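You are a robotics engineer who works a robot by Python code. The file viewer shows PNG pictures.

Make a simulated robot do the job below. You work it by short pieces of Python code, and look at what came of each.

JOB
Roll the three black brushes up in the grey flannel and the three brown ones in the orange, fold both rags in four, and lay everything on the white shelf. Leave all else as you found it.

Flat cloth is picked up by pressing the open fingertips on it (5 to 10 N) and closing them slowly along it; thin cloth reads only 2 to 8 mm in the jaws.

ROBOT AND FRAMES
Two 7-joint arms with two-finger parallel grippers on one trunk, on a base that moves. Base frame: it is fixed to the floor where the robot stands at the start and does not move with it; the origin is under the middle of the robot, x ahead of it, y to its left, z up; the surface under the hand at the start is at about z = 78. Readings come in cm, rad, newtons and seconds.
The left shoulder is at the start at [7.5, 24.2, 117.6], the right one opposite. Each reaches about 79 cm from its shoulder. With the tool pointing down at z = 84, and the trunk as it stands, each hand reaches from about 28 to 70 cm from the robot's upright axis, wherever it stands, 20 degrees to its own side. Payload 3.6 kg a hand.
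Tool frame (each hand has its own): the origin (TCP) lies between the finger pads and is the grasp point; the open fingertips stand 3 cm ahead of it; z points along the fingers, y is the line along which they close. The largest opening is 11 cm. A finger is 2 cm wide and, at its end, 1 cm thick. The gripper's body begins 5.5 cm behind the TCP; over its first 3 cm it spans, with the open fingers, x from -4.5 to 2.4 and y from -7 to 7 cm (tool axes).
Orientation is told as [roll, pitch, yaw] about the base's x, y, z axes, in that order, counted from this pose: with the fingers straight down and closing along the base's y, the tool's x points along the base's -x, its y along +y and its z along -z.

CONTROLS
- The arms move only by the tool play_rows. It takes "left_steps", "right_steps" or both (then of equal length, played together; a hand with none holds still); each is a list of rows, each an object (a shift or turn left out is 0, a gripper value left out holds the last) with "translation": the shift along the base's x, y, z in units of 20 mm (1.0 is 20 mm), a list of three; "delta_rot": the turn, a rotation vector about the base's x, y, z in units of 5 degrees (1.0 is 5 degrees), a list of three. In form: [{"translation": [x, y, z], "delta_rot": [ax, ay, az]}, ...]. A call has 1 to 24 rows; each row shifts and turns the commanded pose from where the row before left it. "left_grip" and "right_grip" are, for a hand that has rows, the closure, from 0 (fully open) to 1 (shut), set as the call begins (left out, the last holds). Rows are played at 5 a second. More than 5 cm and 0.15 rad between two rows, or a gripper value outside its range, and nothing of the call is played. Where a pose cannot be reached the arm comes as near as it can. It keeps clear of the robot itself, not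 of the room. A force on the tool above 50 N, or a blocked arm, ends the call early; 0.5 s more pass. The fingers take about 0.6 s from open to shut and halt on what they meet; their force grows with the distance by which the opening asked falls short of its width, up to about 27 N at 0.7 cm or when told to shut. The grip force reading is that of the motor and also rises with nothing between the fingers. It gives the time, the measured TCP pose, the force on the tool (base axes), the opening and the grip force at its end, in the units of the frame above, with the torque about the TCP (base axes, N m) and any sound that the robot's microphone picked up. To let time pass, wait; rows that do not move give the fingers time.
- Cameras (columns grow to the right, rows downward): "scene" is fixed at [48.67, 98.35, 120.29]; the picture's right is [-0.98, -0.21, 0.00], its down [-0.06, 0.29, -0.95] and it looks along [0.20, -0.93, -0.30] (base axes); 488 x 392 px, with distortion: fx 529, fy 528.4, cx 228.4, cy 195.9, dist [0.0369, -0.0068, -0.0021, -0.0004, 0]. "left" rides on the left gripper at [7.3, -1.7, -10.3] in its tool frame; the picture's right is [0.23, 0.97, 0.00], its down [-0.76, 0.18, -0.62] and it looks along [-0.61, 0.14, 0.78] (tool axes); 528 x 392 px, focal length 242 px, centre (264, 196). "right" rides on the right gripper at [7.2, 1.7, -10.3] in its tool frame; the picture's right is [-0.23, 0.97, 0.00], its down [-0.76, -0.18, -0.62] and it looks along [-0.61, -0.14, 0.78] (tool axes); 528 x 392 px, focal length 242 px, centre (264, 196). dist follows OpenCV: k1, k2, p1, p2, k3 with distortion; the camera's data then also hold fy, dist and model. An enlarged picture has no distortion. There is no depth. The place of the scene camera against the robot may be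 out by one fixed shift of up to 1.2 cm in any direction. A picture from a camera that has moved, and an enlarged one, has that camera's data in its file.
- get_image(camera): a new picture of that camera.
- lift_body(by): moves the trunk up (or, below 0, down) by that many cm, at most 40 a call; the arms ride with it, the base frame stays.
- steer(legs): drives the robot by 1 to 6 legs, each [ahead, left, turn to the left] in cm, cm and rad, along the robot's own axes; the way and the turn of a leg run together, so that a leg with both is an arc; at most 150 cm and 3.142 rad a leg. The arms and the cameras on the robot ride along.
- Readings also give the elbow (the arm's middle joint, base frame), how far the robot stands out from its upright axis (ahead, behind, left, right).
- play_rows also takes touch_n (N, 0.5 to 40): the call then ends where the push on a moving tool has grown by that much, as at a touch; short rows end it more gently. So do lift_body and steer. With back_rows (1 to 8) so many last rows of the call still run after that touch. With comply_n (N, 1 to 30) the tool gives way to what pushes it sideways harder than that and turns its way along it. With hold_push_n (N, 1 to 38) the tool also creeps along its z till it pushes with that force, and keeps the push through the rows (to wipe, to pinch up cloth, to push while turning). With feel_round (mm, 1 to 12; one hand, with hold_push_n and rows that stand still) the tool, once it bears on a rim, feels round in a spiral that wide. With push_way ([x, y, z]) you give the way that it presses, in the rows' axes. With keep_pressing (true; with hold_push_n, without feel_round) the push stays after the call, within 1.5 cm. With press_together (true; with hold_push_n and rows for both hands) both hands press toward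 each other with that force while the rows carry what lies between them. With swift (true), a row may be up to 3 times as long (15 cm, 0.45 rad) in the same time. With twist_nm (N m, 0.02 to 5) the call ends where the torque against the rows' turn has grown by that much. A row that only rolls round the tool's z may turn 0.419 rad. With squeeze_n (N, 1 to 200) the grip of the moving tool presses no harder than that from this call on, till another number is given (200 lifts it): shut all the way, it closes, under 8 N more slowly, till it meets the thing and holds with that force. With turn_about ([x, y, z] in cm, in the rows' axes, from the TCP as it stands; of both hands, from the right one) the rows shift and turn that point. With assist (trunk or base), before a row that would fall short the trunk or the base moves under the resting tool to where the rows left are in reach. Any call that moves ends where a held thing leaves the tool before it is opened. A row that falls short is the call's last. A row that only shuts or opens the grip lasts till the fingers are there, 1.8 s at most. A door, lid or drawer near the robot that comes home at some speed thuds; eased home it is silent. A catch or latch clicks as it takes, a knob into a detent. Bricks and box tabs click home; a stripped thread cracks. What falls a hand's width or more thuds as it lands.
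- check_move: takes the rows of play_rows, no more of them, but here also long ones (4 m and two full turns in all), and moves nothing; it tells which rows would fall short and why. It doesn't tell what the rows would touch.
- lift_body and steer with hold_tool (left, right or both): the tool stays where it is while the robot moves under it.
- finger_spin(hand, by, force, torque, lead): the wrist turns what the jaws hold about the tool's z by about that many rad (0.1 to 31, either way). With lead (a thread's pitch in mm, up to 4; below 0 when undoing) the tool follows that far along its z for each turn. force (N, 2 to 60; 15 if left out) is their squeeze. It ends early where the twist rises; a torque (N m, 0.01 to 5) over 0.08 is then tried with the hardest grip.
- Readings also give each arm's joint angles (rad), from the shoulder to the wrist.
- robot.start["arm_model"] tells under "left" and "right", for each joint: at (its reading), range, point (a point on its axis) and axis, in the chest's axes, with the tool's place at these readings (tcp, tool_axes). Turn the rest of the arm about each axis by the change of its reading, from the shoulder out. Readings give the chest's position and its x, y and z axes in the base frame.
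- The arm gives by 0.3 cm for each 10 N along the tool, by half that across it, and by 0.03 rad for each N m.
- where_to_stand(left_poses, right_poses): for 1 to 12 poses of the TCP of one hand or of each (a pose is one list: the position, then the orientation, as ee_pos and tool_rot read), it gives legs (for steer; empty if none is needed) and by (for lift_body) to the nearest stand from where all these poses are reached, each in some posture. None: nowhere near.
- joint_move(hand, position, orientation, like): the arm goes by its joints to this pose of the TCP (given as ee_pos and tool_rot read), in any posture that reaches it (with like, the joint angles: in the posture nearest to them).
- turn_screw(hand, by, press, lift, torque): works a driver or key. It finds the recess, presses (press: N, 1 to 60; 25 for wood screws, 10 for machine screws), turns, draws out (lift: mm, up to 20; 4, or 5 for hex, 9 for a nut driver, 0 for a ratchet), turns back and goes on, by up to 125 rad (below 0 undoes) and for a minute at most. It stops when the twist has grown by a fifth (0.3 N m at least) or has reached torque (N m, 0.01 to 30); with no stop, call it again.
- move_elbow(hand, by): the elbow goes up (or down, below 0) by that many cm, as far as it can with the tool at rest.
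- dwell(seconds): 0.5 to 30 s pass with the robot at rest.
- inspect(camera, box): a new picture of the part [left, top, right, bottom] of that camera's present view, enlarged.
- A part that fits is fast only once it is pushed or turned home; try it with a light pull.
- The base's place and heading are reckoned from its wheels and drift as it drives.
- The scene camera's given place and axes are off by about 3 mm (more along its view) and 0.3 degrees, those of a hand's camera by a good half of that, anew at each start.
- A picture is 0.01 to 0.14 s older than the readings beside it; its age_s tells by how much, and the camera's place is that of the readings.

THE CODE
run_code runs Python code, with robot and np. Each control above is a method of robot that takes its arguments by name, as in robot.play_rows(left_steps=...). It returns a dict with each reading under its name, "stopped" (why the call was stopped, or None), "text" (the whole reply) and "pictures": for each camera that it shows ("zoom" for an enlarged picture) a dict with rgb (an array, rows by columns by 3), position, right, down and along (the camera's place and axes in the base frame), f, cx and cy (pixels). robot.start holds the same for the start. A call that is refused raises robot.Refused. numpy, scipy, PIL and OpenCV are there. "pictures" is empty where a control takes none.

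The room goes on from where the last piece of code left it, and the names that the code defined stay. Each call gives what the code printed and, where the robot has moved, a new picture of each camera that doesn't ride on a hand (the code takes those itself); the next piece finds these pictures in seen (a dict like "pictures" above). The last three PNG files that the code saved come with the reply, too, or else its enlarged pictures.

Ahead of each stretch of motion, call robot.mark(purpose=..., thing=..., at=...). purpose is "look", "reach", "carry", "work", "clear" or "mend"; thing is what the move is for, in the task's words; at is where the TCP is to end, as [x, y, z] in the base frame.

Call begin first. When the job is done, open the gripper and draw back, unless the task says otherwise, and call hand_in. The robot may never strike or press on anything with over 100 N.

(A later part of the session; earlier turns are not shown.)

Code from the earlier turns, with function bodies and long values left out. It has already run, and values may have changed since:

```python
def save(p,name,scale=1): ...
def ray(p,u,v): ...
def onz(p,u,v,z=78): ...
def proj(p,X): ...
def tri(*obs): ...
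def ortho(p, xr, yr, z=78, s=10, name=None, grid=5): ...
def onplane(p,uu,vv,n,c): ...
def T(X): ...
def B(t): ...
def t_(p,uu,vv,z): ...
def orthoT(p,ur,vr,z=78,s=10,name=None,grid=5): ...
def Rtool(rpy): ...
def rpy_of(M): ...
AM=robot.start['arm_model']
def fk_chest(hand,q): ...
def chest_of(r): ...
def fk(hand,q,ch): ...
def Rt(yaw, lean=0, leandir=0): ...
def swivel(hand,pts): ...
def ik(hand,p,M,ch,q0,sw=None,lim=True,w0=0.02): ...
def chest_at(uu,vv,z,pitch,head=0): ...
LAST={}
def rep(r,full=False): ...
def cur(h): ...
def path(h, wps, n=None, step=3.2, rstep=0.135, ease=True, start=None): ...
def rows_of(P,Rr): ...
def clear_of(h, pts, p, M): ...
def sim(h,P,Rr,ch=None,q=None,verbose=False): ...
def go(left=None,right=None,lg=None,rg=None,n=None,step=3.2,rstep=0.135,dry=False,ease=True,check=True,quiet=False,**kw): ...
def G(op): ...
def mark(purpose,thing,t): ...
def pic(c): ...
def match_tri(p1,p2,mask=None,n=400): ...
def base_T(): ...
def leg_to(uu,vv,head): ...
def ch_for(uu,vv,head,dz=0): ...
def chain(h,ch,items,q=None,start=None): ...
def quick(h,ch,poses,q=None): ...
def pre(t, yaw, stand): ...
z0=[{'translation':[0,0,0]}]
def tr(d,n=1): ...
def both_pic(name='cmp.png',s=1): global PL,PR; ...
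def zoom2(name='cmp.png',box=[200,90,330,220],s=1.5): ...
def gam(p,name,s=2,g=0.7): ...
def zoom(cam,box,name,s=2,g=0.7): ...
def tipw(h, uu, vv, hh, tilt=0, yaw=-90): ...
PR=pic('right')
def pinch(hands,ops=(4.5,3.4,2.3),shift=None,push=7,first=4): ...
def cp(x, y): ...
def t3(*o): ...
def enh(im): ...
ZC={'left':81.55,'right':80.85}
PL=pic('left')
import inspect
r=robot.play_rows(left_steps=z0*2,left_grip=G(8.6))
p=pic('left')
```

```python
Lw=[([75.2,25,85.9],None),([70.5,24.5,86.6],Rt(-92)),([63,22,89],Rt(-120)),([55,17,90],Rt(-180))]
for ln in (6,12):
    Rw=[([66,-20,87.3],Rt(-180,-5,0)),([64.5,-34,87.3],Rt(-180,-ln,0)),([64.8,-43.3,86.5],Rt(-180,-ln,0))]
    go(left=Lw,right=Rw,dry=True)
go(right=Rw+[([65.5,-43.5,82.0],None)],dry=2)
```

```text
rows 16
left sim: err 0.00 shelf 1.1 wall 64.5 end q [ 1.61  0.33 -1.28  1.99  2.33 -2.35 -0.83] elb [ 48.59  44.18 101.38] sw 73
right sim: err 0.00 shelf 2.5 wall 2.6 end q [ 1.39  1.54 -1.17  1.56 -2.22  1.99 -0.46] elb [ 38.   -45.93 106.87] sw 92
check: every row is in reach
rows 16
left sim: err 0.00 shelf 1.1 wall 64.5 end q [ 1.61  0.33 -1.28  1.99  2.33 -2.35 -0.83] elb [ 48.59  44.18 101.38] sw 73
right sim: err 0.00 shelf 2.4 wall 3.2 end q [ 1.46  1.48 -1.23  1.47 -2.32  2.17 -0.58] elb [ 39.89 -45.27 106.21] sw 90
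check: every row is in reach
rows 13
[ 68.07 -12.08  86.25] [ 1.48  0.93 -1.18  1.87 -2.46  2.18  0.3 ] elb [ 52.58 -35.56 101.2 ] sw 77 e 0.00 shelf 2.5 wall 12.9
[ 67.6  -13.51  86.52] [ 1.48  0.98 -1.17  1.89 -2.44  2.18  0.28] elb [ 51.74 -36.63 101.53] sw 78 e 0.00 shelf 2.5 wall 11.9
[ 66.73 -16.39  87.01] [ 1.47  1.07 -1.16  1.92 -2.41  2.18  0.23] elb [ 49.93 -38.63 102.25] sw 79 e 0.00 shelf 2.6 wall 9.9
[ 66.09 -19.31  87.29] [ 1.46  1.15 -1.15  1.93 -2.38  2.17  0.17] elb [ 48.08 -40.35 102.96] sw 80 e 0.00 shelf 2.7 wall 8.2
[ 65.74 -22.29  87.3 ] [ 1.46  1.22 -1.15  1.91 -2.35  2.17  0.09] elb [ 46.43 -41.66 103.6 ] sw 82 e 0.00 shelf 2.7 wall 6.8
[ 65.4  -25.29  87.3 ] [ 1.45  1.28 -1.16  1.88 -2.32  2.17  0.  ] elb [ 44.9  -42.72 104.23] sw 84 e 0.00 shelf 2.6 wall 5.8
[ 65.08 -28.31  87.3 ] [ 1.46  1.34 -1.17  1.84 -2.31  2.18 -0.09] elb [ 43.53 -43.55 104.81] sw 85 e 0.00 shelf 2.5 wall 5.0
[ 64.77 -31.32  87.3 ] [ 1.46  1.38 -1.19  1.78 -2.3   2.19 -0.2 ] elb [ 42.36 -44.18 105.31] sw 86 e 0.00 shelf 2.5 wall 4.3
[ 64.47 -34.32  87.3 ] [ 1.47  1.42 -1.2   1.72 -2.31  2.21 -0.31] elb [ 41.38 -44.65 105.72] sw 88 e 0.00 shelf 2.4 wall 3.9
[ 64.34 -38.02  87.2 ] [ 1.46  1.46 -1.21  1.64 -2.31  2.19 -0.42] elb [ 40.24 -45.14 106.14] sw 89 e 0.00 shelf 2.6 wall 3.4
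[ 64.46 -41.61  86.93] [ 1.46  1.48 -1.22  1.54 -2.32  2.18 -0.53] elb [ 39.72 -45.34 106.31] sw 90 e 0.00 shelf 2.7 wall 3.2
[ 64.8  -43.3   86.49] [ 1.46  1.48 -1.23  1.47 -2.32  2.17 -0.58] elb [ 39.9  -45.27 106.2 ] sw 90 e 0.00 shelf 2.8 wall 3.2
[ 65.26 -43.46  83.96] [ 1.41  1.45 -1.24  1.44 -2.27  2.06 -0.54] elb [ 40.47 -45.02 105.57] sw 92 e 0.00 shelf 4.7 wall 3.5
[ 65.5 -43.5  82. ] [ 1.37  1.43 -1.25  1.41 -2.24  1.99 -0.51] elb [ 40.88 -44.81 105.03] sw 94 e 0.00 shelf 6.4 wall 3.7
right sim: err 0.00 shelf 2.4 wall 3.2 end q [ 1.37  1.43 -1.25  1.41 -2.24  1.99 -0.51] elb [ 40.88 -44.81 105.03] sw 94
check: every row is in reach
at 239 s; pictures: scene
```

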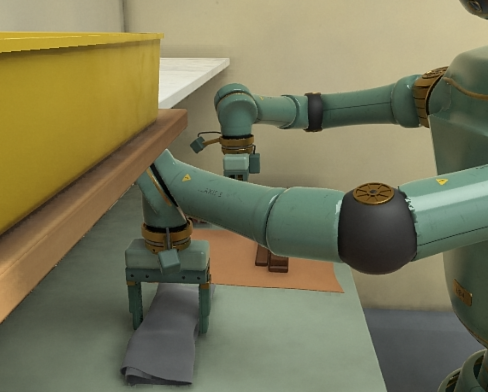

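```python
Lw=[([75.2,25,85.6],None),([69.5,24.5,86.3],Rt(-92)),([63,22,89],Rt(-120)),([55,17,90],Rt(-180))]
ln=8
Rw=[([66,-20,87.3],Rt(-180,-5,0)),([64.5,-34,87.3],Rt(-180,-ln,0)),([64.8,-43.3,86.5],Rt(-180,-ln,0))]
mark('reach','third brown brush',[64.8,-43.3,86.5])
r=go(left=Lw,right=Rw,rg=G(4.0))
both_pic('cmp.png',1.5)
zoom('right',[200,90,360,250],'z.png')
```

```text
t 242.8 stopped: None
  left T [55.   17.03 90.02] rot [   0.11   -0.11 -179.99] F [0.1, -0.1, -0.1] op 8.53 gf 0.1 elb [ 48.58  44.26 101.5 ] q [ 1.62  0.33 -1.28  2.    2.33 -2.34 -0.83]
  right T [ 64.8  -43.25  86.54] rot [   0.     -7.91 -179.99] F [-0.1, -0.6, 0.5] op 4.01 gf 0.1 elb [ 38.54 -45.78 106.59] q [ 1.38  1.52 -1.16  1.54 -2.25  2.05 -0.5 ]
  base [12.98, 7.62, 0.296] chest [ 22.9    7.55 107.78] pitch 0.262 out [53.0, 28.0, 38.0, 64.0]
   left joints allow a turn about the tool's z of : [2.443, -5.061]
   right joints allow a turn about the tool's z of : [3.491, -2.443]
at 243 s; pictures: scene, cmp.png, z.png
```

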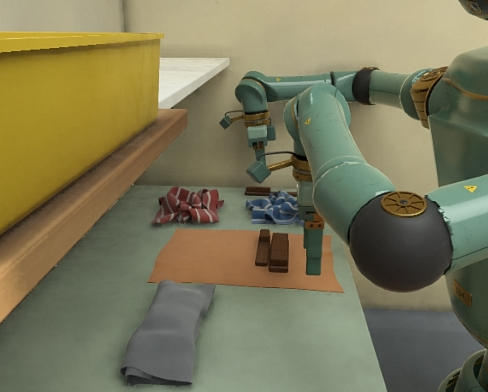

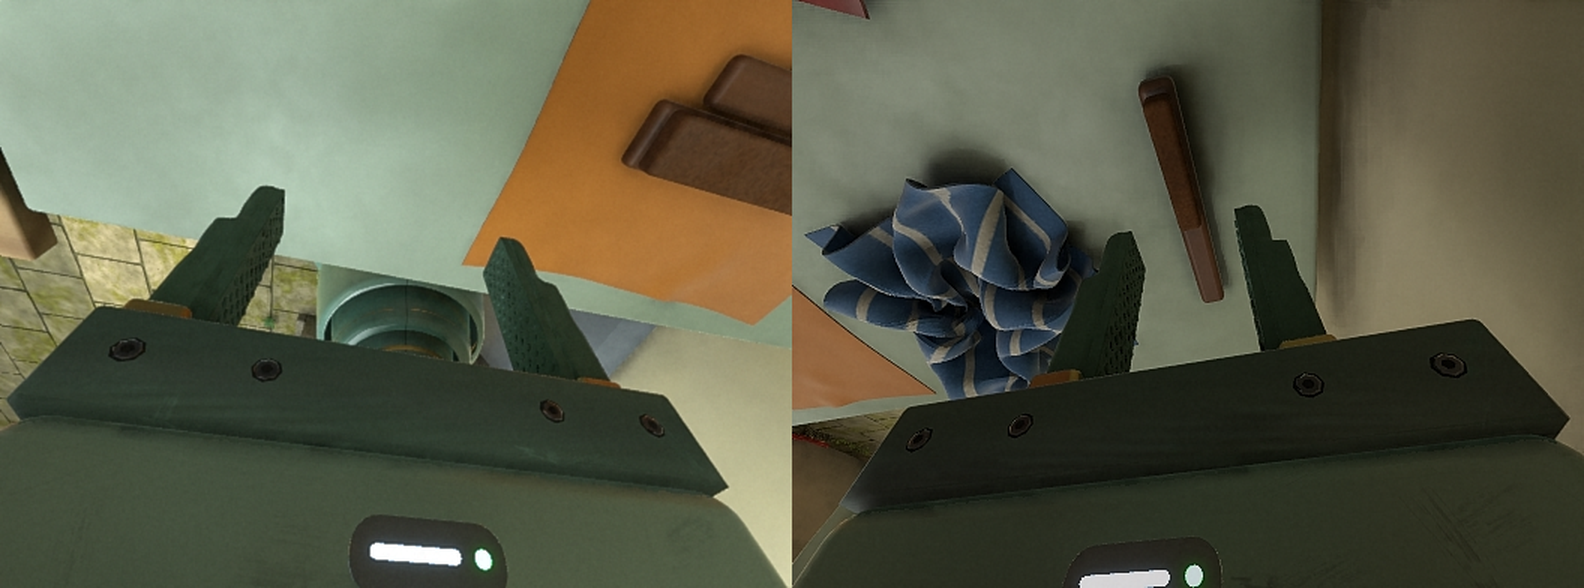

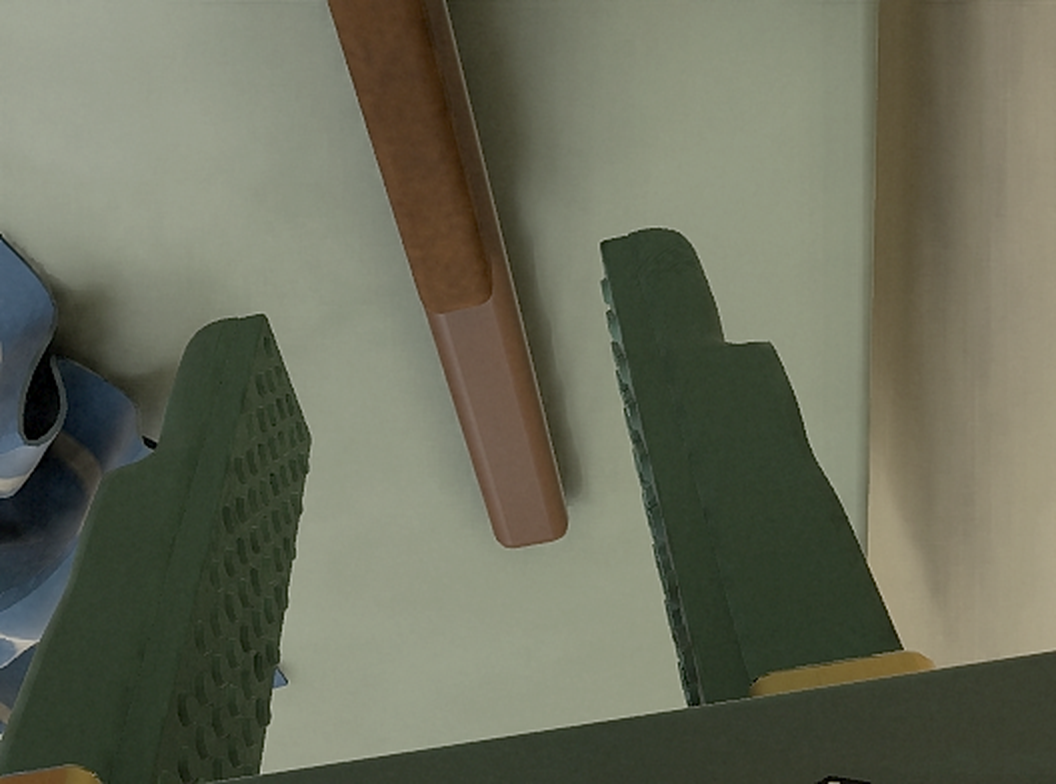

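```python
PRb=PR;PLb=PL
orthoT(PR,(52,72),(-50,-36),80.0,40,'o1.png',1)
orthoT(PR,(52,72),(-50,-36),78.7,40,'o2.png',1)
orthoT(PL,(46,68),(-8,14),78.3,35,'o3.png',1)
```

```text
at 243 s; pictures: o1.png, o2.png, o3.png
```

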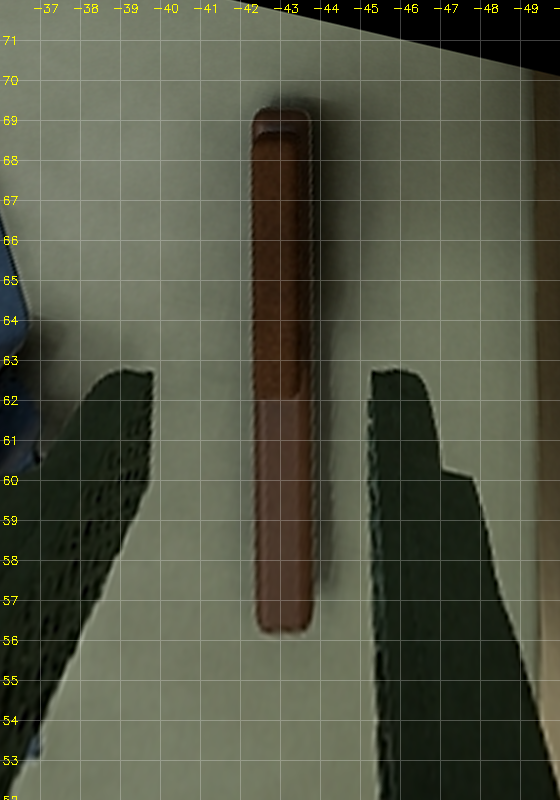

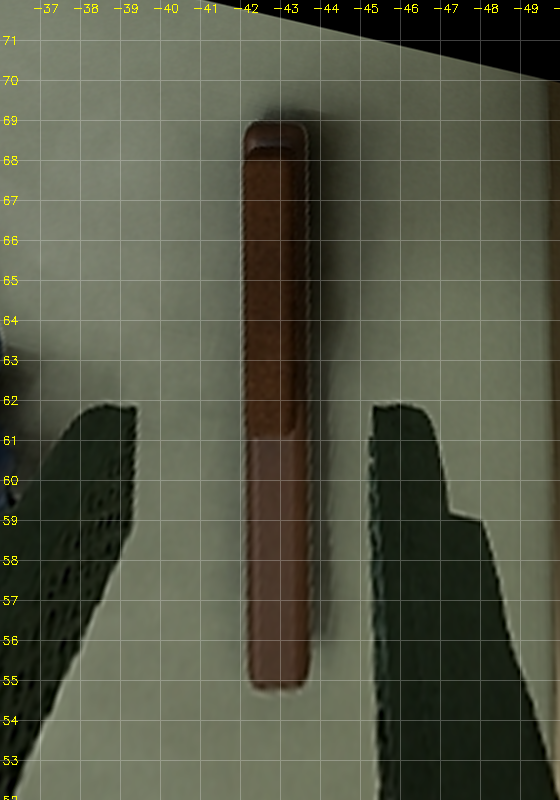

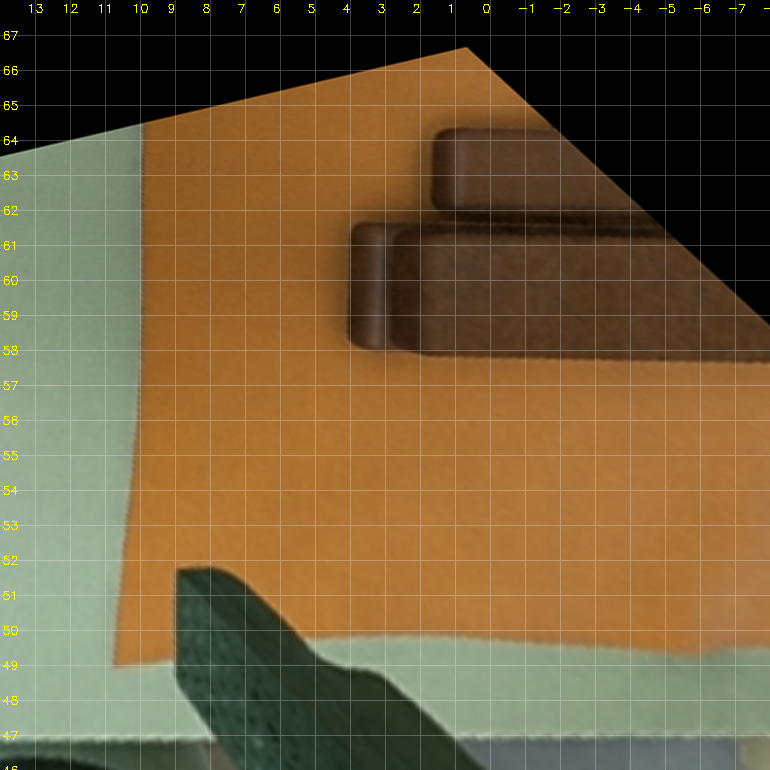

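```python
mark('reach','third brown brush',[64.1,-42.95,82.0])
r=go(right=[([64.2,-42.97,84],None),([64.1,-42.95,82.0],None)],n=4,rg=G(3.2),quiet=True)
r=robot.play_rows(right_steps=z0*2,right_grip=1.0,squeeze_n=14);LAST['r']=r;rep(r)
zoom('right',[180,60,360,240],'z.png')
Rw=[([64.1,-42.7,86],None),([63.5,-36,88.5],Rt(-195,-8,-15)),([62.8,-20,89],Rt(-235,-8,-55)),([62.9,-6,88],Rt(-268,-8,-88)),([62.9,-2.8,86.3],Rt(-271.4,-8,-91.4))]
go(right=Rw,dry=2)
```

```text
t 245.6 stopped: None
  left T [54.99 17.02 90.07] rot [  -0.11   -0.11 -179.88] F [-0.1, 0.1, 0.2] op 8.53 gf 0.0 elb [ 48.67  44.24 101.6 ] q [ 1.62  0.33 -1.29  2.    2.34 -2.34 -0.82]
  right T [ 64.1  -42.96  81.99] rot [   0.     -8.02 -179.99] F [0.4, -0.1, 1.8] op 1.12 gf 12.8 elb [ 38.32 -45.78 106.1 ] q [ 1.29  1.53 -1.2   1.55 -2.15  1.85 -0.39]
  base [12.98, 7.62, 0.296] chest [ 22.9    7.55 107.79] pitch 0.262 out [53.0, 28.0, 38.0, 63.0]
   left_mean force : [-0.08, 0.04, 0.16]
   right_mean force : [-0.07, -0.23, 0.74]
   right joints allow a turn about the tool's z of : [3.316, -2.618]
rows 16
[ 64.1  -42.96  81.99] [ 1.29  1.52 -1.2   1.55 -2.15  1.85 -0.39] elb [ 38.42 -45.78 106.03] sw 97 e 0.00 shelf 7.5 wall 2.7
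[ 64.1  -42.92  83.8 ] [ 1.32  1.54 -1.18  1.57 -2.18  1.92 -0.42] elb [ 38.2  -45.86 106.37] sw 95 e 0.00 shelf 6.0 wall 2.6
[ 64.09 -42.58  86.28] [ 1.36  1.54 -1.15  1.58 -2.23  2.03 -0.44] elb [ 38.03 -45.92 106.74] sw 92 e 0.00 shelf 4.2 wall 2.6
[ 63.86 -40.14  87.66] [ 1.38  1.54 -1.13  1.66 -2.23  2.08 -0.28] elb [ 38.06 -45.91 106.87] sw 90 e 0.00 shelf 3.5 wall 2.6
[ 63.54 -36.61  88.44] [ 1.39  1.53 -1.11  1.76 -2.22  2.1  -0.07] elb [ 38.46 -45.78 106.77] sw 89 e 0.00 shelf 3.4 wall 2.7
[ 63.35 -33.69  88.64] [ 1.39  1.51 -1.1   1.83 -2.2   2.1   0.15] elb [ 39.05 -45.59 106.51] sw 88 e 0.00 shelf 3.6 wall 2.9
[ 63.18 -30.79  88.78] [ 1.38  1.48 -1.08  1.89 -2.18  2.09  0.37] elb [ 39.83 -45.3  106.14] sw 87 e 0.00 shelf 3.8 wall 3.2
[ 63.04 -27.87  88.89] [ 1.38  1.44 -1.06  1.95 -2.17  2.08  0.6 ] elb [ 40.82 -44.89 105.64] sw 85 e 0.00 shelf 4.1 wall 3.6
[ 62.92 -24.93  88.96] [ 1.37  1.39 -1.04  2.   -2.18  2.07  0.82] elb [ 42.04 -44.31 104.98] sw 84 e 0.00 shelf 4.3 wall 4.2
[ 62.84 -21.98  88.99] [ 1.36  1.33 -1.01  2.04 -2.19  2.07  1.04] elb [ 43.48 -43.52 104.16] sw 82 e 0.00 shelf 4.6 wall 5.0
[ 62.79 -19.    88.99] [ 1.35  1.26 -0.99  2.07 -2.22  2.08  1.25] elb [ 45.11 -42.47 103.19] sw 80 e 0.00 shelf 4.9 wall 6.0
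[ 62.79 -15.94  88.92] [ 1.35  1.18 -0.98  2.1  -2.26  2.1   1.46] elb [ 46.94 -41.06 102.08] sw 77 e 0.00 shelf 5.2 wall 7.4
[ 62.82 -12.85  88.75] [ 1.34  1.09 -0.97  2.11 -2.32  2.12  1.66] elb [ 48.83 -39.3  100.89] sw 75 e 0.00 shelf 5.5 wall 9.2
[62.87 -9.8  88.49] [ 1.34  0.99 -0.97  2.12 -2.38  2.15  1.84] elb [ 50.65 -37.25  99.71] sw 72 e 0.00 shelf 5.9 wall 11.3
[62.9  -6.86 88.13] [ 1.34  0.9  -0.98  2.11 -2.46  2.18  2.02] elb [ 52.26 -35.    98.59] sw 70 e 0.00 shelf 6.3 wall 13.5
[62.9  -4.11 87.17] [ 1.33  0.81 -1.01  2.09 -2.52  2.19  2.13] elb [ 53.5  -32.76  97.45] sw 68 e 0.00 shelf 6.9 wall 15.7
[62.9 -2.8 86.3] [ 1.32  0.77 -1.02  2.08 -2.56  2.19  2.18] elb [ 53.92 -31.67  96.73] sw 67 e 0.00 shelf 7.3 wall 16.8
right sim: err 0.00 shelf 3.4 wall 2.6 end q [ 1.32  0.77 -1.02  2.08 -2.56  2.19  2.18] elb [ 53.92 -31.67  96.73] sw 67
check: every row is in reach
at 246 s; pictures: scene, z.png
```

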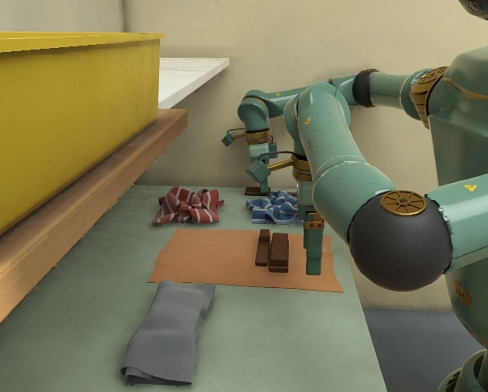

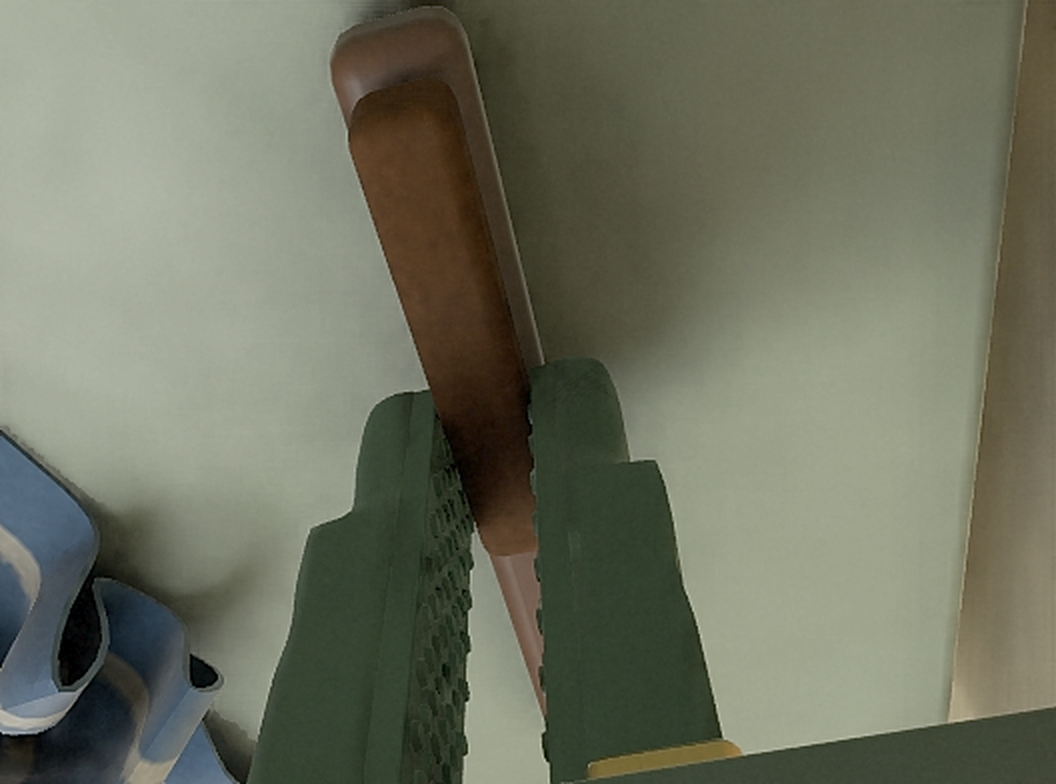

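```python
mark('carry','third brown brush',[62.9,-2.7,83.1])
Rw[-1]=([62.9,-2.6,85.8],Rt(-271.4,-8,-91.4))
r=go(right=Rw)
both_pic('cmp.png',1.5)
orthoT(PR,(54,68),(-14,8),80.0,40,'o1.png',1)
zoom('scene',[230,200,320,290],'z.png')
```

```text
t 249.3 stopped: None
  left T [55.   17.01 90.07] rot [  -0.11   -0.11 -179.99] F [0.1, -0.3, 0.3] op 8.53 gf 0.0 elb [ 48.58  44.24 101.59] q [ 1.62  0.33 -1.29  1.99  2.33 -2.34 -0.83]
  right T [62.84 -2.54 85.72] rot [ 0.17 -7.79 88.44] F [-0.4, -0.7, -0.1] op 1.12 gf 12.3 elb [ 53.97 -31.7   97.1 ] q [ 1.33  0.77 -1.06  2.07 -2.53  2.14  2.21]
  base [12.98, 7.62, 0.296] chest [ 22.85   7.54 107.92] pitch 0.261 out [53.0, 28.0, 38.0, 51.0]
   right joints allow a turn about the tool's z of : [1.047, -5.585]
at 249 s; pictures: scene, cmp.png, o1.png, z.png
```

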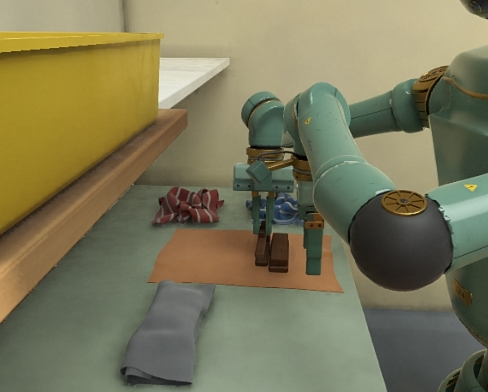

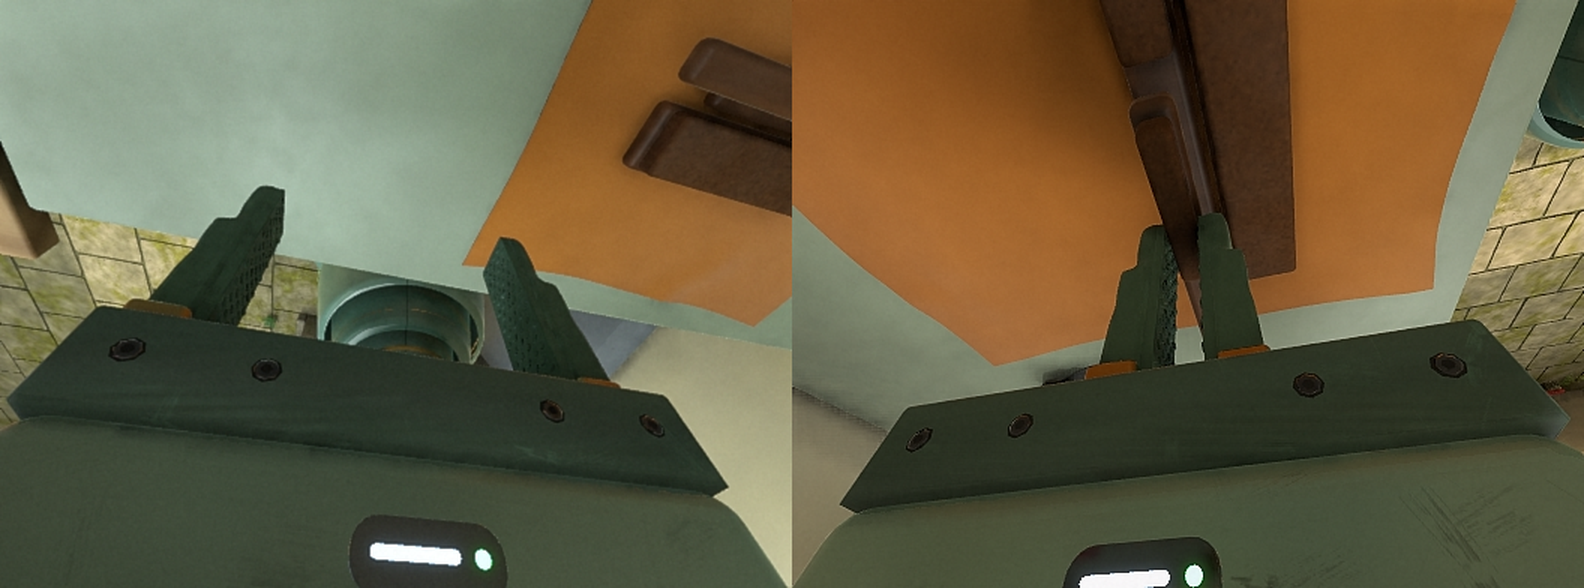

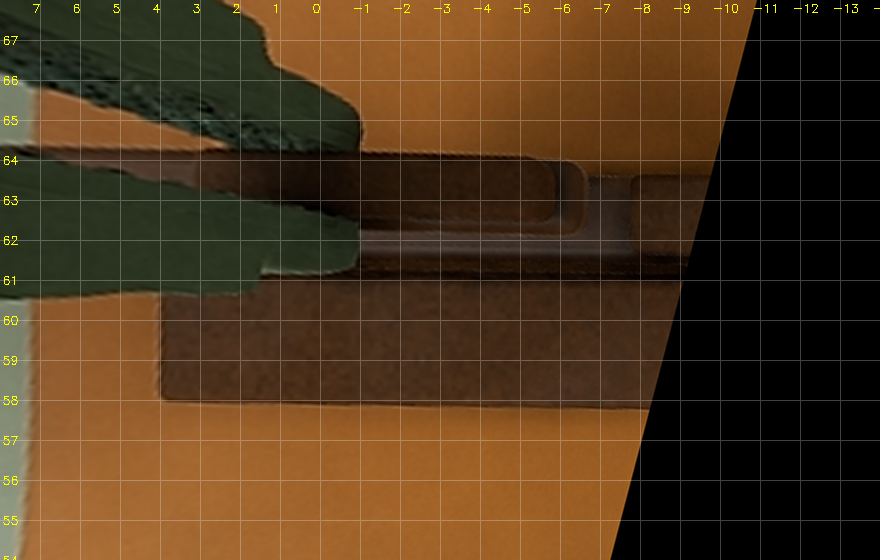

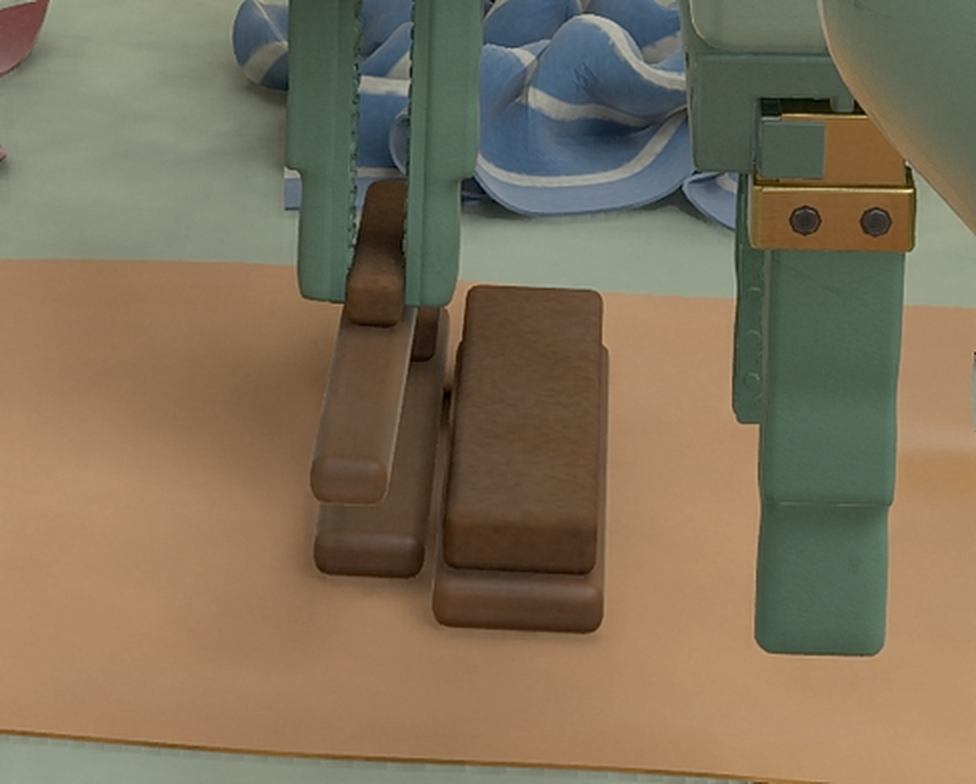

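```python
r=go(right=[([62.8,-2.45,82.7],None)],n=5,touch_n=2.0)
zoom('scene',[230,200,320,290],'z.png')
```

```text
t 251.3 stopped: stopped in row 5 (right hand): the force on the tool changed by as much as was asked; the commanded pose now lies on the row's line, as far along as the tool got
  left T [55.   17.02 90.06] rot [  -0.11   -0.23 -179.88] F [0.5, -0.6, 0.2] op 8.53 gf 0.0 elb [ 48.58  44.24 101.59] q [ 1.62  0.33 -1.29  1.99  2.33 -2.34 -0.83]
  right T [62.82 -2.55 83.03] rot [ 0.06 -7.91 88.55] F [-0.4, -0.5, -0.1] op 1.12 gf 12.8 elb [ 53.26 -31.81  95.7 ] q [ 1.27  0.77 -1.07  2.06 -2.56  2.08  2.22]
  base [12.98, 7.62, 0.296] chest [ 22.84   7.55 107.92] pitch 0.261 out [53.0, 28.0, 38.0, 51.0]
   right joints allow a turn about the tool's z of : [1.047, -5.585]
   stopped in row 5 (right hand) : the force on the tool changed by as much as was asked; the commanded pose now lies on the row's line, as far along as the tool got
at 251 s; pictures: scene, z.png
```

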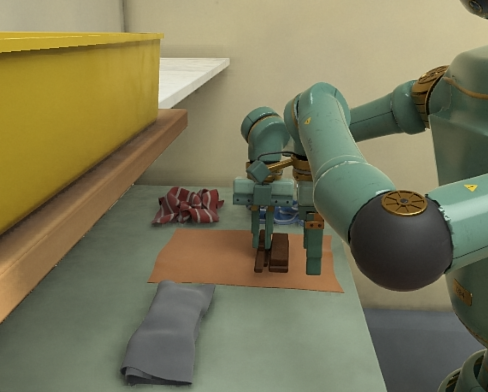

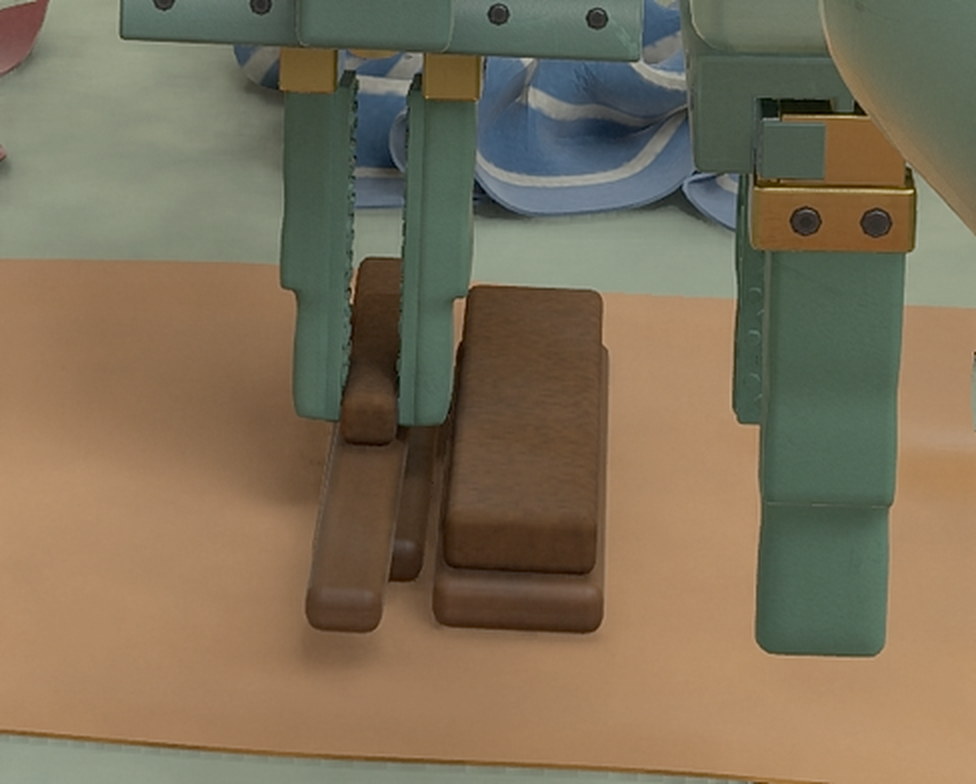

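```python
mark('clear','third brown brush',[62,-3,87])
r=robot.play_rows(right_steps=z0*2,right_grip=G(1.65));LAST['r']=r;rep(r)
zoom('scene',[230,200,320,290],'z.png')
for st in [(13.75,1,0),(13.75,3,0),(13.75,3,-3),(15,3,-3)]:
  for dz in (0,):
    ch=ch_for(*st,dz);print('== stand',st,dz)
    for h,vv in (('left',5.8),('right',-11.6)):
        it=[('near',[([52,vv,86],Rt(-180)),([49.3,vv,ZC[h]],Rt(-180))]),
            ('flap',[tipw(h,54,vv,6.5,0,-180),tipw(h,62.3,vv,4,15,-180)]),
            ('far',[([70,vv,86],Rt(-180)),([82,vv,ZC[h]],Rt(-180,12,0))]),
            ('tail',[tipw(h,72,vv,9,-30,-180),tipw(h,60,vv,10,-35,-180),tipw(h,54,vv,1,-20,-180)])]
        s0=(B([56,vv+(6 if h=='left' else 3),88]),Rt(-180))
        q0=np.array(LAST['r'][h+'_joint angles']) if h=='left' else np.array([1.33,0.9,-1.06,2.1,-2.45,2.1,0.6])
        chain(h,ch,it,q=q0,start=s0)
```

```text
t 251.9 stopped: None
  left T [55.01 17.02 90.06] rot [  -0.11   -0.11 -179.88] F [0.2, -0.6, 0.4] op 8.53 gf 0.1 elb [ 48.58  44.24 101.59] q [ 1.62  0.33 -1.29  1.99  2.33 -2.34 -0.83]
  right T [62.87 -2.55 83.07] rot [ 0.17 -7.91 88.55] F [-0.3, -0.4, -0.1] op 1.63 gf 0.0 elb [ 53.27 -31.69  95.7 ] q [ 1.27  0.77 -1.07  2.06 -2.56  2.08  2.22]
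  base [12.98, 7.62, 0.296] chest [ 22.85   7.55 107.92] pitch 0.261 out [53.0, 28.0, 38.0, 51.0]
   left_mean force : [0.31, -0.45, 0.21]
   right_mean force : [-0.23, -0.37, 0.2]
   right joints allow a turn about the tool's z of : [1.047, -5.585]
== stand (13.75, 1, 0) 0
near: left sim: err 0.00 shelf 11.5 wall 53.2 end q [ 1.69  0.35 -1.41  2.32  2.25 -2.21 -0.42] elb [56.81 33.23 95.15] sw 77
flap: left sim: err 0.00 shelf 4.3 wall 53.3 end q [ 1.75  0.31 -1.29  1.64  2.6  -2.39 -0.87] elb [57.49 31.99 97.35] sw 74
far: left sim: err 0.00 shelf 2.1 wall 53.3 end q [ 1.62  0.08 -1.05  1.08  1.62 -2.11 -1.6 ] elb [57.56 25.22 93.73] sw 57
tail: left sim: err 0.00 shelf 2.3 wall 53.3 end q [ 1.83  0.33 -1.55  2.4   1.99 -2.23 -0.32] elb [57.53 32.52 98.91] sw 86
near: right sim: err 0.00 shelf 13.0 wall 9.2 end q [ 1.53  0.63 -1.26  2.48 -2.59  2.36  0.9 ] elb [ 52.39 -39.32  92.13] sw 72
flap: right sim: err 0.00 shelf 4.9 wall 9.2 end q [ 1.74  0.54 -1.29  1.77 -2.32  2.39  0.37] elb [ 55.08 -36.85  97.33] sw 77
far: right sim: err 0.00 shelf 1.8 wall 11.7 end q [ 1.72  0.35 -1.29  1.24 -2.58  1.9   0.23] elb [ 57.03 -31.24  96.27] sw 74
tail: right sim: err 1.37 shelf 2.9 wall 8.6 end q [ 1.66  0.61 -1.41  2.51 -2.86  2.35  0.94] elb [ 53.66 -38.69  95.06] sw 79
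== stand (13.75, 3, 0) 0
near: left sim: err 0.00 shelf 10.7 wall 53.2 end q [ 1.7   0.28 -1.43  2.27  2.24 -2.2  -0.4 ] elb [57.33 33.11 95.3 ] sw 77
flap: left sim: err 0.00 shelf 4.3 wall 53.3 end q [ 1.76  0.25 -1.29  1.59  2.59 -2.39 -0.86] elb [57.85 32.14 97.36] sw 74
far: left sim: err 0.00 shelf 2.1 wall 53.3 end q [ 1.64  0.03 -1.07  1.02  1.61 -2.07 -1.61] elb [57.67 25.53 94.37] sw 58
tail: left sim: err 0.00 shelf 2.3 wall 53.3 end q [ 1.85  0.26 -1.57  2.34  1.99 -2.21 -0.31] elb [58.02 32.34 99.49] sw 87
near: right sim: err 0.03 shelf 13.0 wall 9.0 end q [ 1.51  0.71 -1.24  2.51 -2.57  2.34  0.86] elb [ 50.95 -39.5   92.39] sw 73
flap: right sim: err 0.03 shelf 4.9 wall 9.0 end q [ 1.74  0.6  -1.3   1.8  -2.32  2.39  0.33] elb [ 54.26 -36.46  97.54] sw 77
far: right sim: err 0.00 shelf 1.8 wall 12.0 end q [ 1.71  0.4  -1.29  1.27 -2.58  1.9   0.21] elb [ 56.57 -30.73  96.21] sw 74
tail: right sim: err 2.09 shelf 2.9 wall 8.7 end q [ 1.61  0.68 -1.35  2.51 -2.86  2.37  0.84] elb [ 52.25 -38.58  94.3 ] sw 77
== stand (13.75, 3, -3) 0
near: left sim: err 0.00 shelf 9.9 wall 53.2 end q [ 1.7   0.35 -1.42  2.32  2.25 -2.19 -0.37] elb [58.53 32.76 95.44] sw 78
flap: left sim: err 0.00 shelf 4.3 wall 53.3 end q [ 1.75  0.34 -1.29  1.67  2.59 -2.37 -0.84] elb [58.89 32.49 97.27] sw 74
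far: left sim: err 0.00 shelf 2.1 wall 53.3 end q [ 1.61  0.13 -1.05  1.13  1.65 -2.13 -1.54] elb [58.74 26.31 93.47] sw 58
tail: left sim: err 0.00 shelf 2.3 wall 53.3 end q [ 1.85  0.32 -1.57  2.39  2.01 -2.23 -0.25] elb [59.24 31.77 99.49] sw 87
near: right sim: err 0.00 shelf 13.0 wall 8.9 end q [ 1.54  0.64 -1.27  2.46 -2.57  2.34  0.84] elb [ 50.15 -39.56  92.45] sw 73
flap: right sim: err 0.00 shelf 4.9 wall 8.9 end q [ 1.76  0.51 -1.32  1.73 -2.32  2.38  0.31] elb [ 53.56 -36.12  97.83] sw 78
far: right sim: err 0.00 shelf 1.8 wall 12.4 end q [ 1.73  0.3  -1.3   1.18 -2.57  1.88  0.18] elb [ 55.79 -29.87  96.49] sw 74
tail: right sim: err 1.02 shelf 2.9 wall 8.5 end q [ 1.64  0.63 -1.39  2.51 -2.86  2.31  0.88] elb [ 51.   -39.36  94.67] sw 78
== stand (15, 3, -3) 0
near: left sim: err 0.00 shelf 8.9 wall 53.2 end q [ 1.71  0.33 -1.44  2.35  2.24 -2.18 -0.32] elb [59.92 32.29 95.69] sw 79
flap: left sim: err 0.00 shelf 4.3 wall 53.3 end q [ 1.75  0.35 -1.29  1.72  2.59 -2.35 -0.81] elb [60.06 32.85 97.21] sw 75
far: left sim: err 0.00 shelf 2.1 wall 53.3 end q [ 1.59  0.15 -1.05  1.21  1.68 -2.17 -1.47] elb [59.82 27.09 92.88] sw 58
tail: left sim: err 0.00 shelf 2.3 wall 53.3 end q [ 1.87  0.29 -1.58  2.42  2.03 -2.23 -0.2 ] elb [60.63 31.05 99.92] sw 88
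near: right sim: err 0.00 shelf 13.0 wall 9.1 end q [ 1.53  0.64 -1.27  2.5  -2.58  2.35  0.87] elb [ 51.41 -39.44  92.23] sw 73
flap: right sim: err 0.00 shelf 4.9 wall 9.1 end q [ 1.75  0.53 -1.31  1.79 -2.32  2.38  0.34] elb [ 54.52 -36.59  97.49] sw 77
far: right sim: err 0.00 shelf 1.8 wall 11.9 end q [ 1.72  0.33 -1.3   1.26 -2.58  1.9   0.21] elb [ 56.71 -30.89  96.24] sw 74
tail: right sim: err 1.84 shelf 2.9 wall 8.6 end q [ 1.64  0.61 -1.39  2.51 -2.86  2.36  0.88] elb [ 52.71 -38.64  94.56] sw 78
at 252 s; pictures: scene, z.png
```

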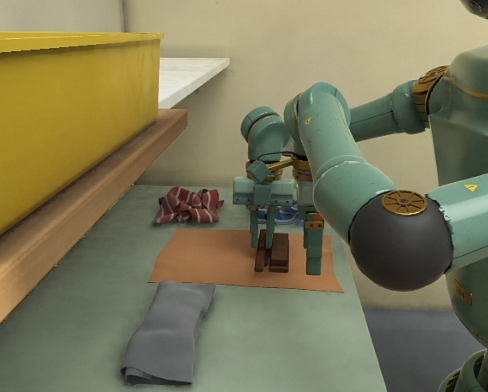

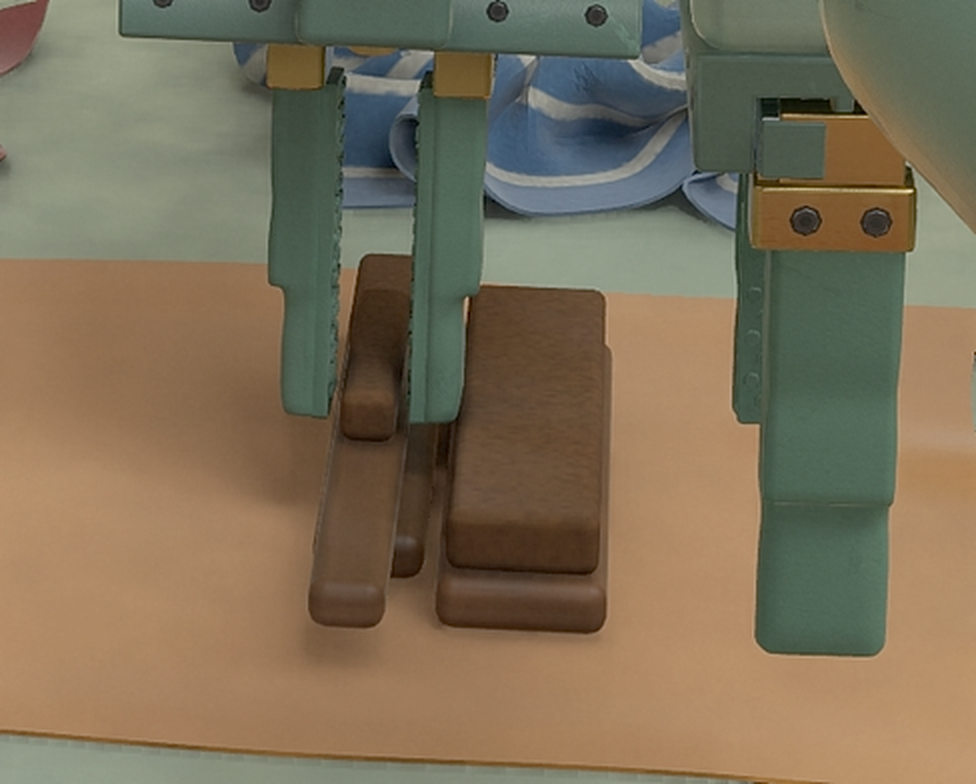

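```python
st=(12.3,1.5,-2)
tl,yl=pre([51.5,6.3,92.5],-180,np.array(st));trr,yr=pre([51.5,-12,92],-180,np.array(st))
print(tl,yl,trr,yr)
Lw=[(tl,Rt(yl))]
Rw=[([62.87,-2.8,86],None),([61,-2.3,90],Rt(-250,-5,-70)),(trr,Rt(yr))]
go(left=Lw,right=Rw,dry=True)
ch=ch_for(*st,0)
for h,vv in (('left',5.8),('right',-11.6)):
    it=[('near',[([49.3,vv,ZC[h]],Rt(-180))]),
        ('flap',[tipw(h,54,vv,6.5,0,-180),tipw(h,62.3,vv,4,15,-180)]),
        ('far',[([70,vv,86],Rt(-180)),([82,vv,ZC[h]],Rt(-180,10,0))]),
        ('tail',[tipw(h,72,vv,8,-28,-180),tipw(h,62,vv,9,-25,-180),tipw(h,55,vv,6,-10,-180),tipw(h,50.5,vv,1.5,-2,-180)])]
    s0=(B([51.5,vv,86]),Rt(-180))
    q0=np.array(LAST['r'][h+'_joint angles']) if h=='left' else np.array([1.33,0.9,-1.06,2.1,-2.45,2.1,0.6])
    chain(h,ch,it,q=q0,start=s0)
print(leg_to(*st))
print(np.array(AM['left']['range']),np.array(AM['right']['range']))
```

```text
[np.float64(51.05832311395866), np.float64(19.09168437201717), 92.5] -167.7137210568695 [np.float64(54.952497227015186), np.float64(1.210817279585651), 92] -167.7137210568695
rows 16
left sim: err 0.00 shelf 12.1 wall 64.5 end q [ 1.73  0.43 -1.32  2.17  2.41 -2.25 -0.57] elb [ 47.63  47.11 105.11] sw 79
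right sim: err 0.00 shelf 6.7 wall 16.6 end q [ 1.78  0.64 -1.38  2.24 -2.24  2.13  0.84] elb [ 58.14 -27.21 106.56] sw 83
check: every row is in reach
near: left sim: err 0.00 shelf 14.5 wall 53.3 end q [ 1.68  0.39 -1.4   2.3   2.26 -2.22 -0.44] elb [56.12 33.37 94.97] sw 77
flap: left sim: err 0.00 shelf 4.3 wall 53.3 end q [ 1.75  0.34 -1.28  1.61  2.6  -2.4  -0.89] elb [56.93 31.76 97.33] sw 74
far: left sim: err 0.00 shelf 2.1 wall 53.3 end q [ 1.64  0.08 -1.04  0.98  1.64 -2.1  -1.65] elb [57.12 24.22 94.53] sw 57
tail: left sim: err 0.00 shelf 2.5 wall 53.3 end q [ 1.79  0.4  -1.44  2.29  2.24 -2.13 -0.5 ] elb [56.56 33.67 98.25] sw 82
near: right sim: err 0.00 shelf 17.5 wall 8.9 end q [ 1.55  0.61 -1.27  2.41 -2.58  2.34  0.83] elb [ 50.02 -39.58  92.48] sw 73
flap: right sim: err 0.00 shelf 4.9 wall 8.9 end q [ 1.77  0.48 -1.33  1.67 -2.33  2.38  0.29] elb [ 53.26 -35.97  97.98] sw 78
far: right sim: err 0.00 shelf 1.7 wall 12.5 end q [ 1.75  0.23 -1.31  1.03 -2.54  1.88  0.12] elb [ 55.43 -28.64  97.11] sw 74
tail: right sim: err 0.00 shelf 3.2 wall 8.9 end q [ 1.6   0.61 -1.26  2.39 -2.56  2.34  0.82] elb [ 50.48 -39.54  93.82] sw 74
[-1.806611570962904, -4.44985458684133, -0.21443602037607626]
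[[-1.15  2.97]
 [-0.4   2.57]
 [-2.57  2.57]
 [ 0.03  2.51]
 [-2.86  2.86]
 [-2.86  2.86]
 [-3.    3.  ]] [[-1.15  2.97]
 [-0.4   2.57]
 [-2.57  2.57]
 [ 0.03  2.51]
 [-2.86  2.86]
 [-2.86  2.86]
 [-3.    3.  ]]
at 252 s; pictures: scene
```

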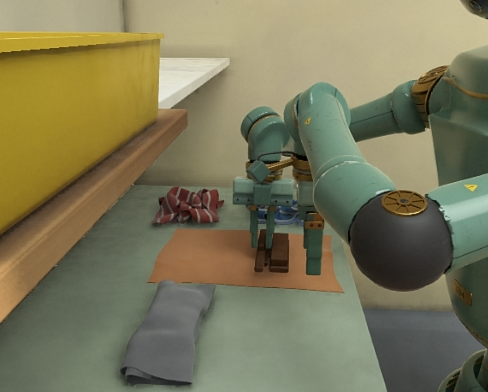

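```python
mark('reach','orange flannel',[51.5,-12,86])
r=go(left=Lw,right=Rw,lg=G(5.4),quiet=True)
r=robot.steer(legs=[leg_to(*st)]);LAST['r']=r;print(r['stopped'])
r=robot.lift_body(by=-6);LAST['r']=r;rep(r);print(base_T())
both_pic('cmp.png',1.5)
orthoT(PL,(44,64),(-6,14),78.4,35,'o1.png',1)
orthoT(PR,(44,64),(-24,-2),77.8,35,'o2.png',1)
```

```text
None
t 258.3 stopped: None
  left T [51.34  6.3  86.61] rot [   0.      0.11 -180.16] F [0.5, -0.2, 0.1] op 5.27 gf 0.1 elb [ 56.14  34.81 106.8 ] q [ 2.1   0.45 -1.59  2.25  2.32 -1.83 -0.73]
  right T [ 51.41 -12.    86.06] rot [  -0.34    0.   -180.16] F [-0.2, -0.2, -0.3] op 1.63 gf 0.0 elb [ 51.   -40.8  101.61] q [ 1.91  0.65 -1.42  2.33 -2.17  2.06  0.96]
  base [11.61, 2.76, 0.079] chest [ 24.04   0.87 101.97] pitch 0.334 out [50.0, 29.0, 41.0, 47.0]
(np.float64(11.852074341863682), np.float64(1.3921328223041716), np.float64(-2.14690521120837))
at 258 s; pictures: scene, cmp.png, o1.png, o2.png
```

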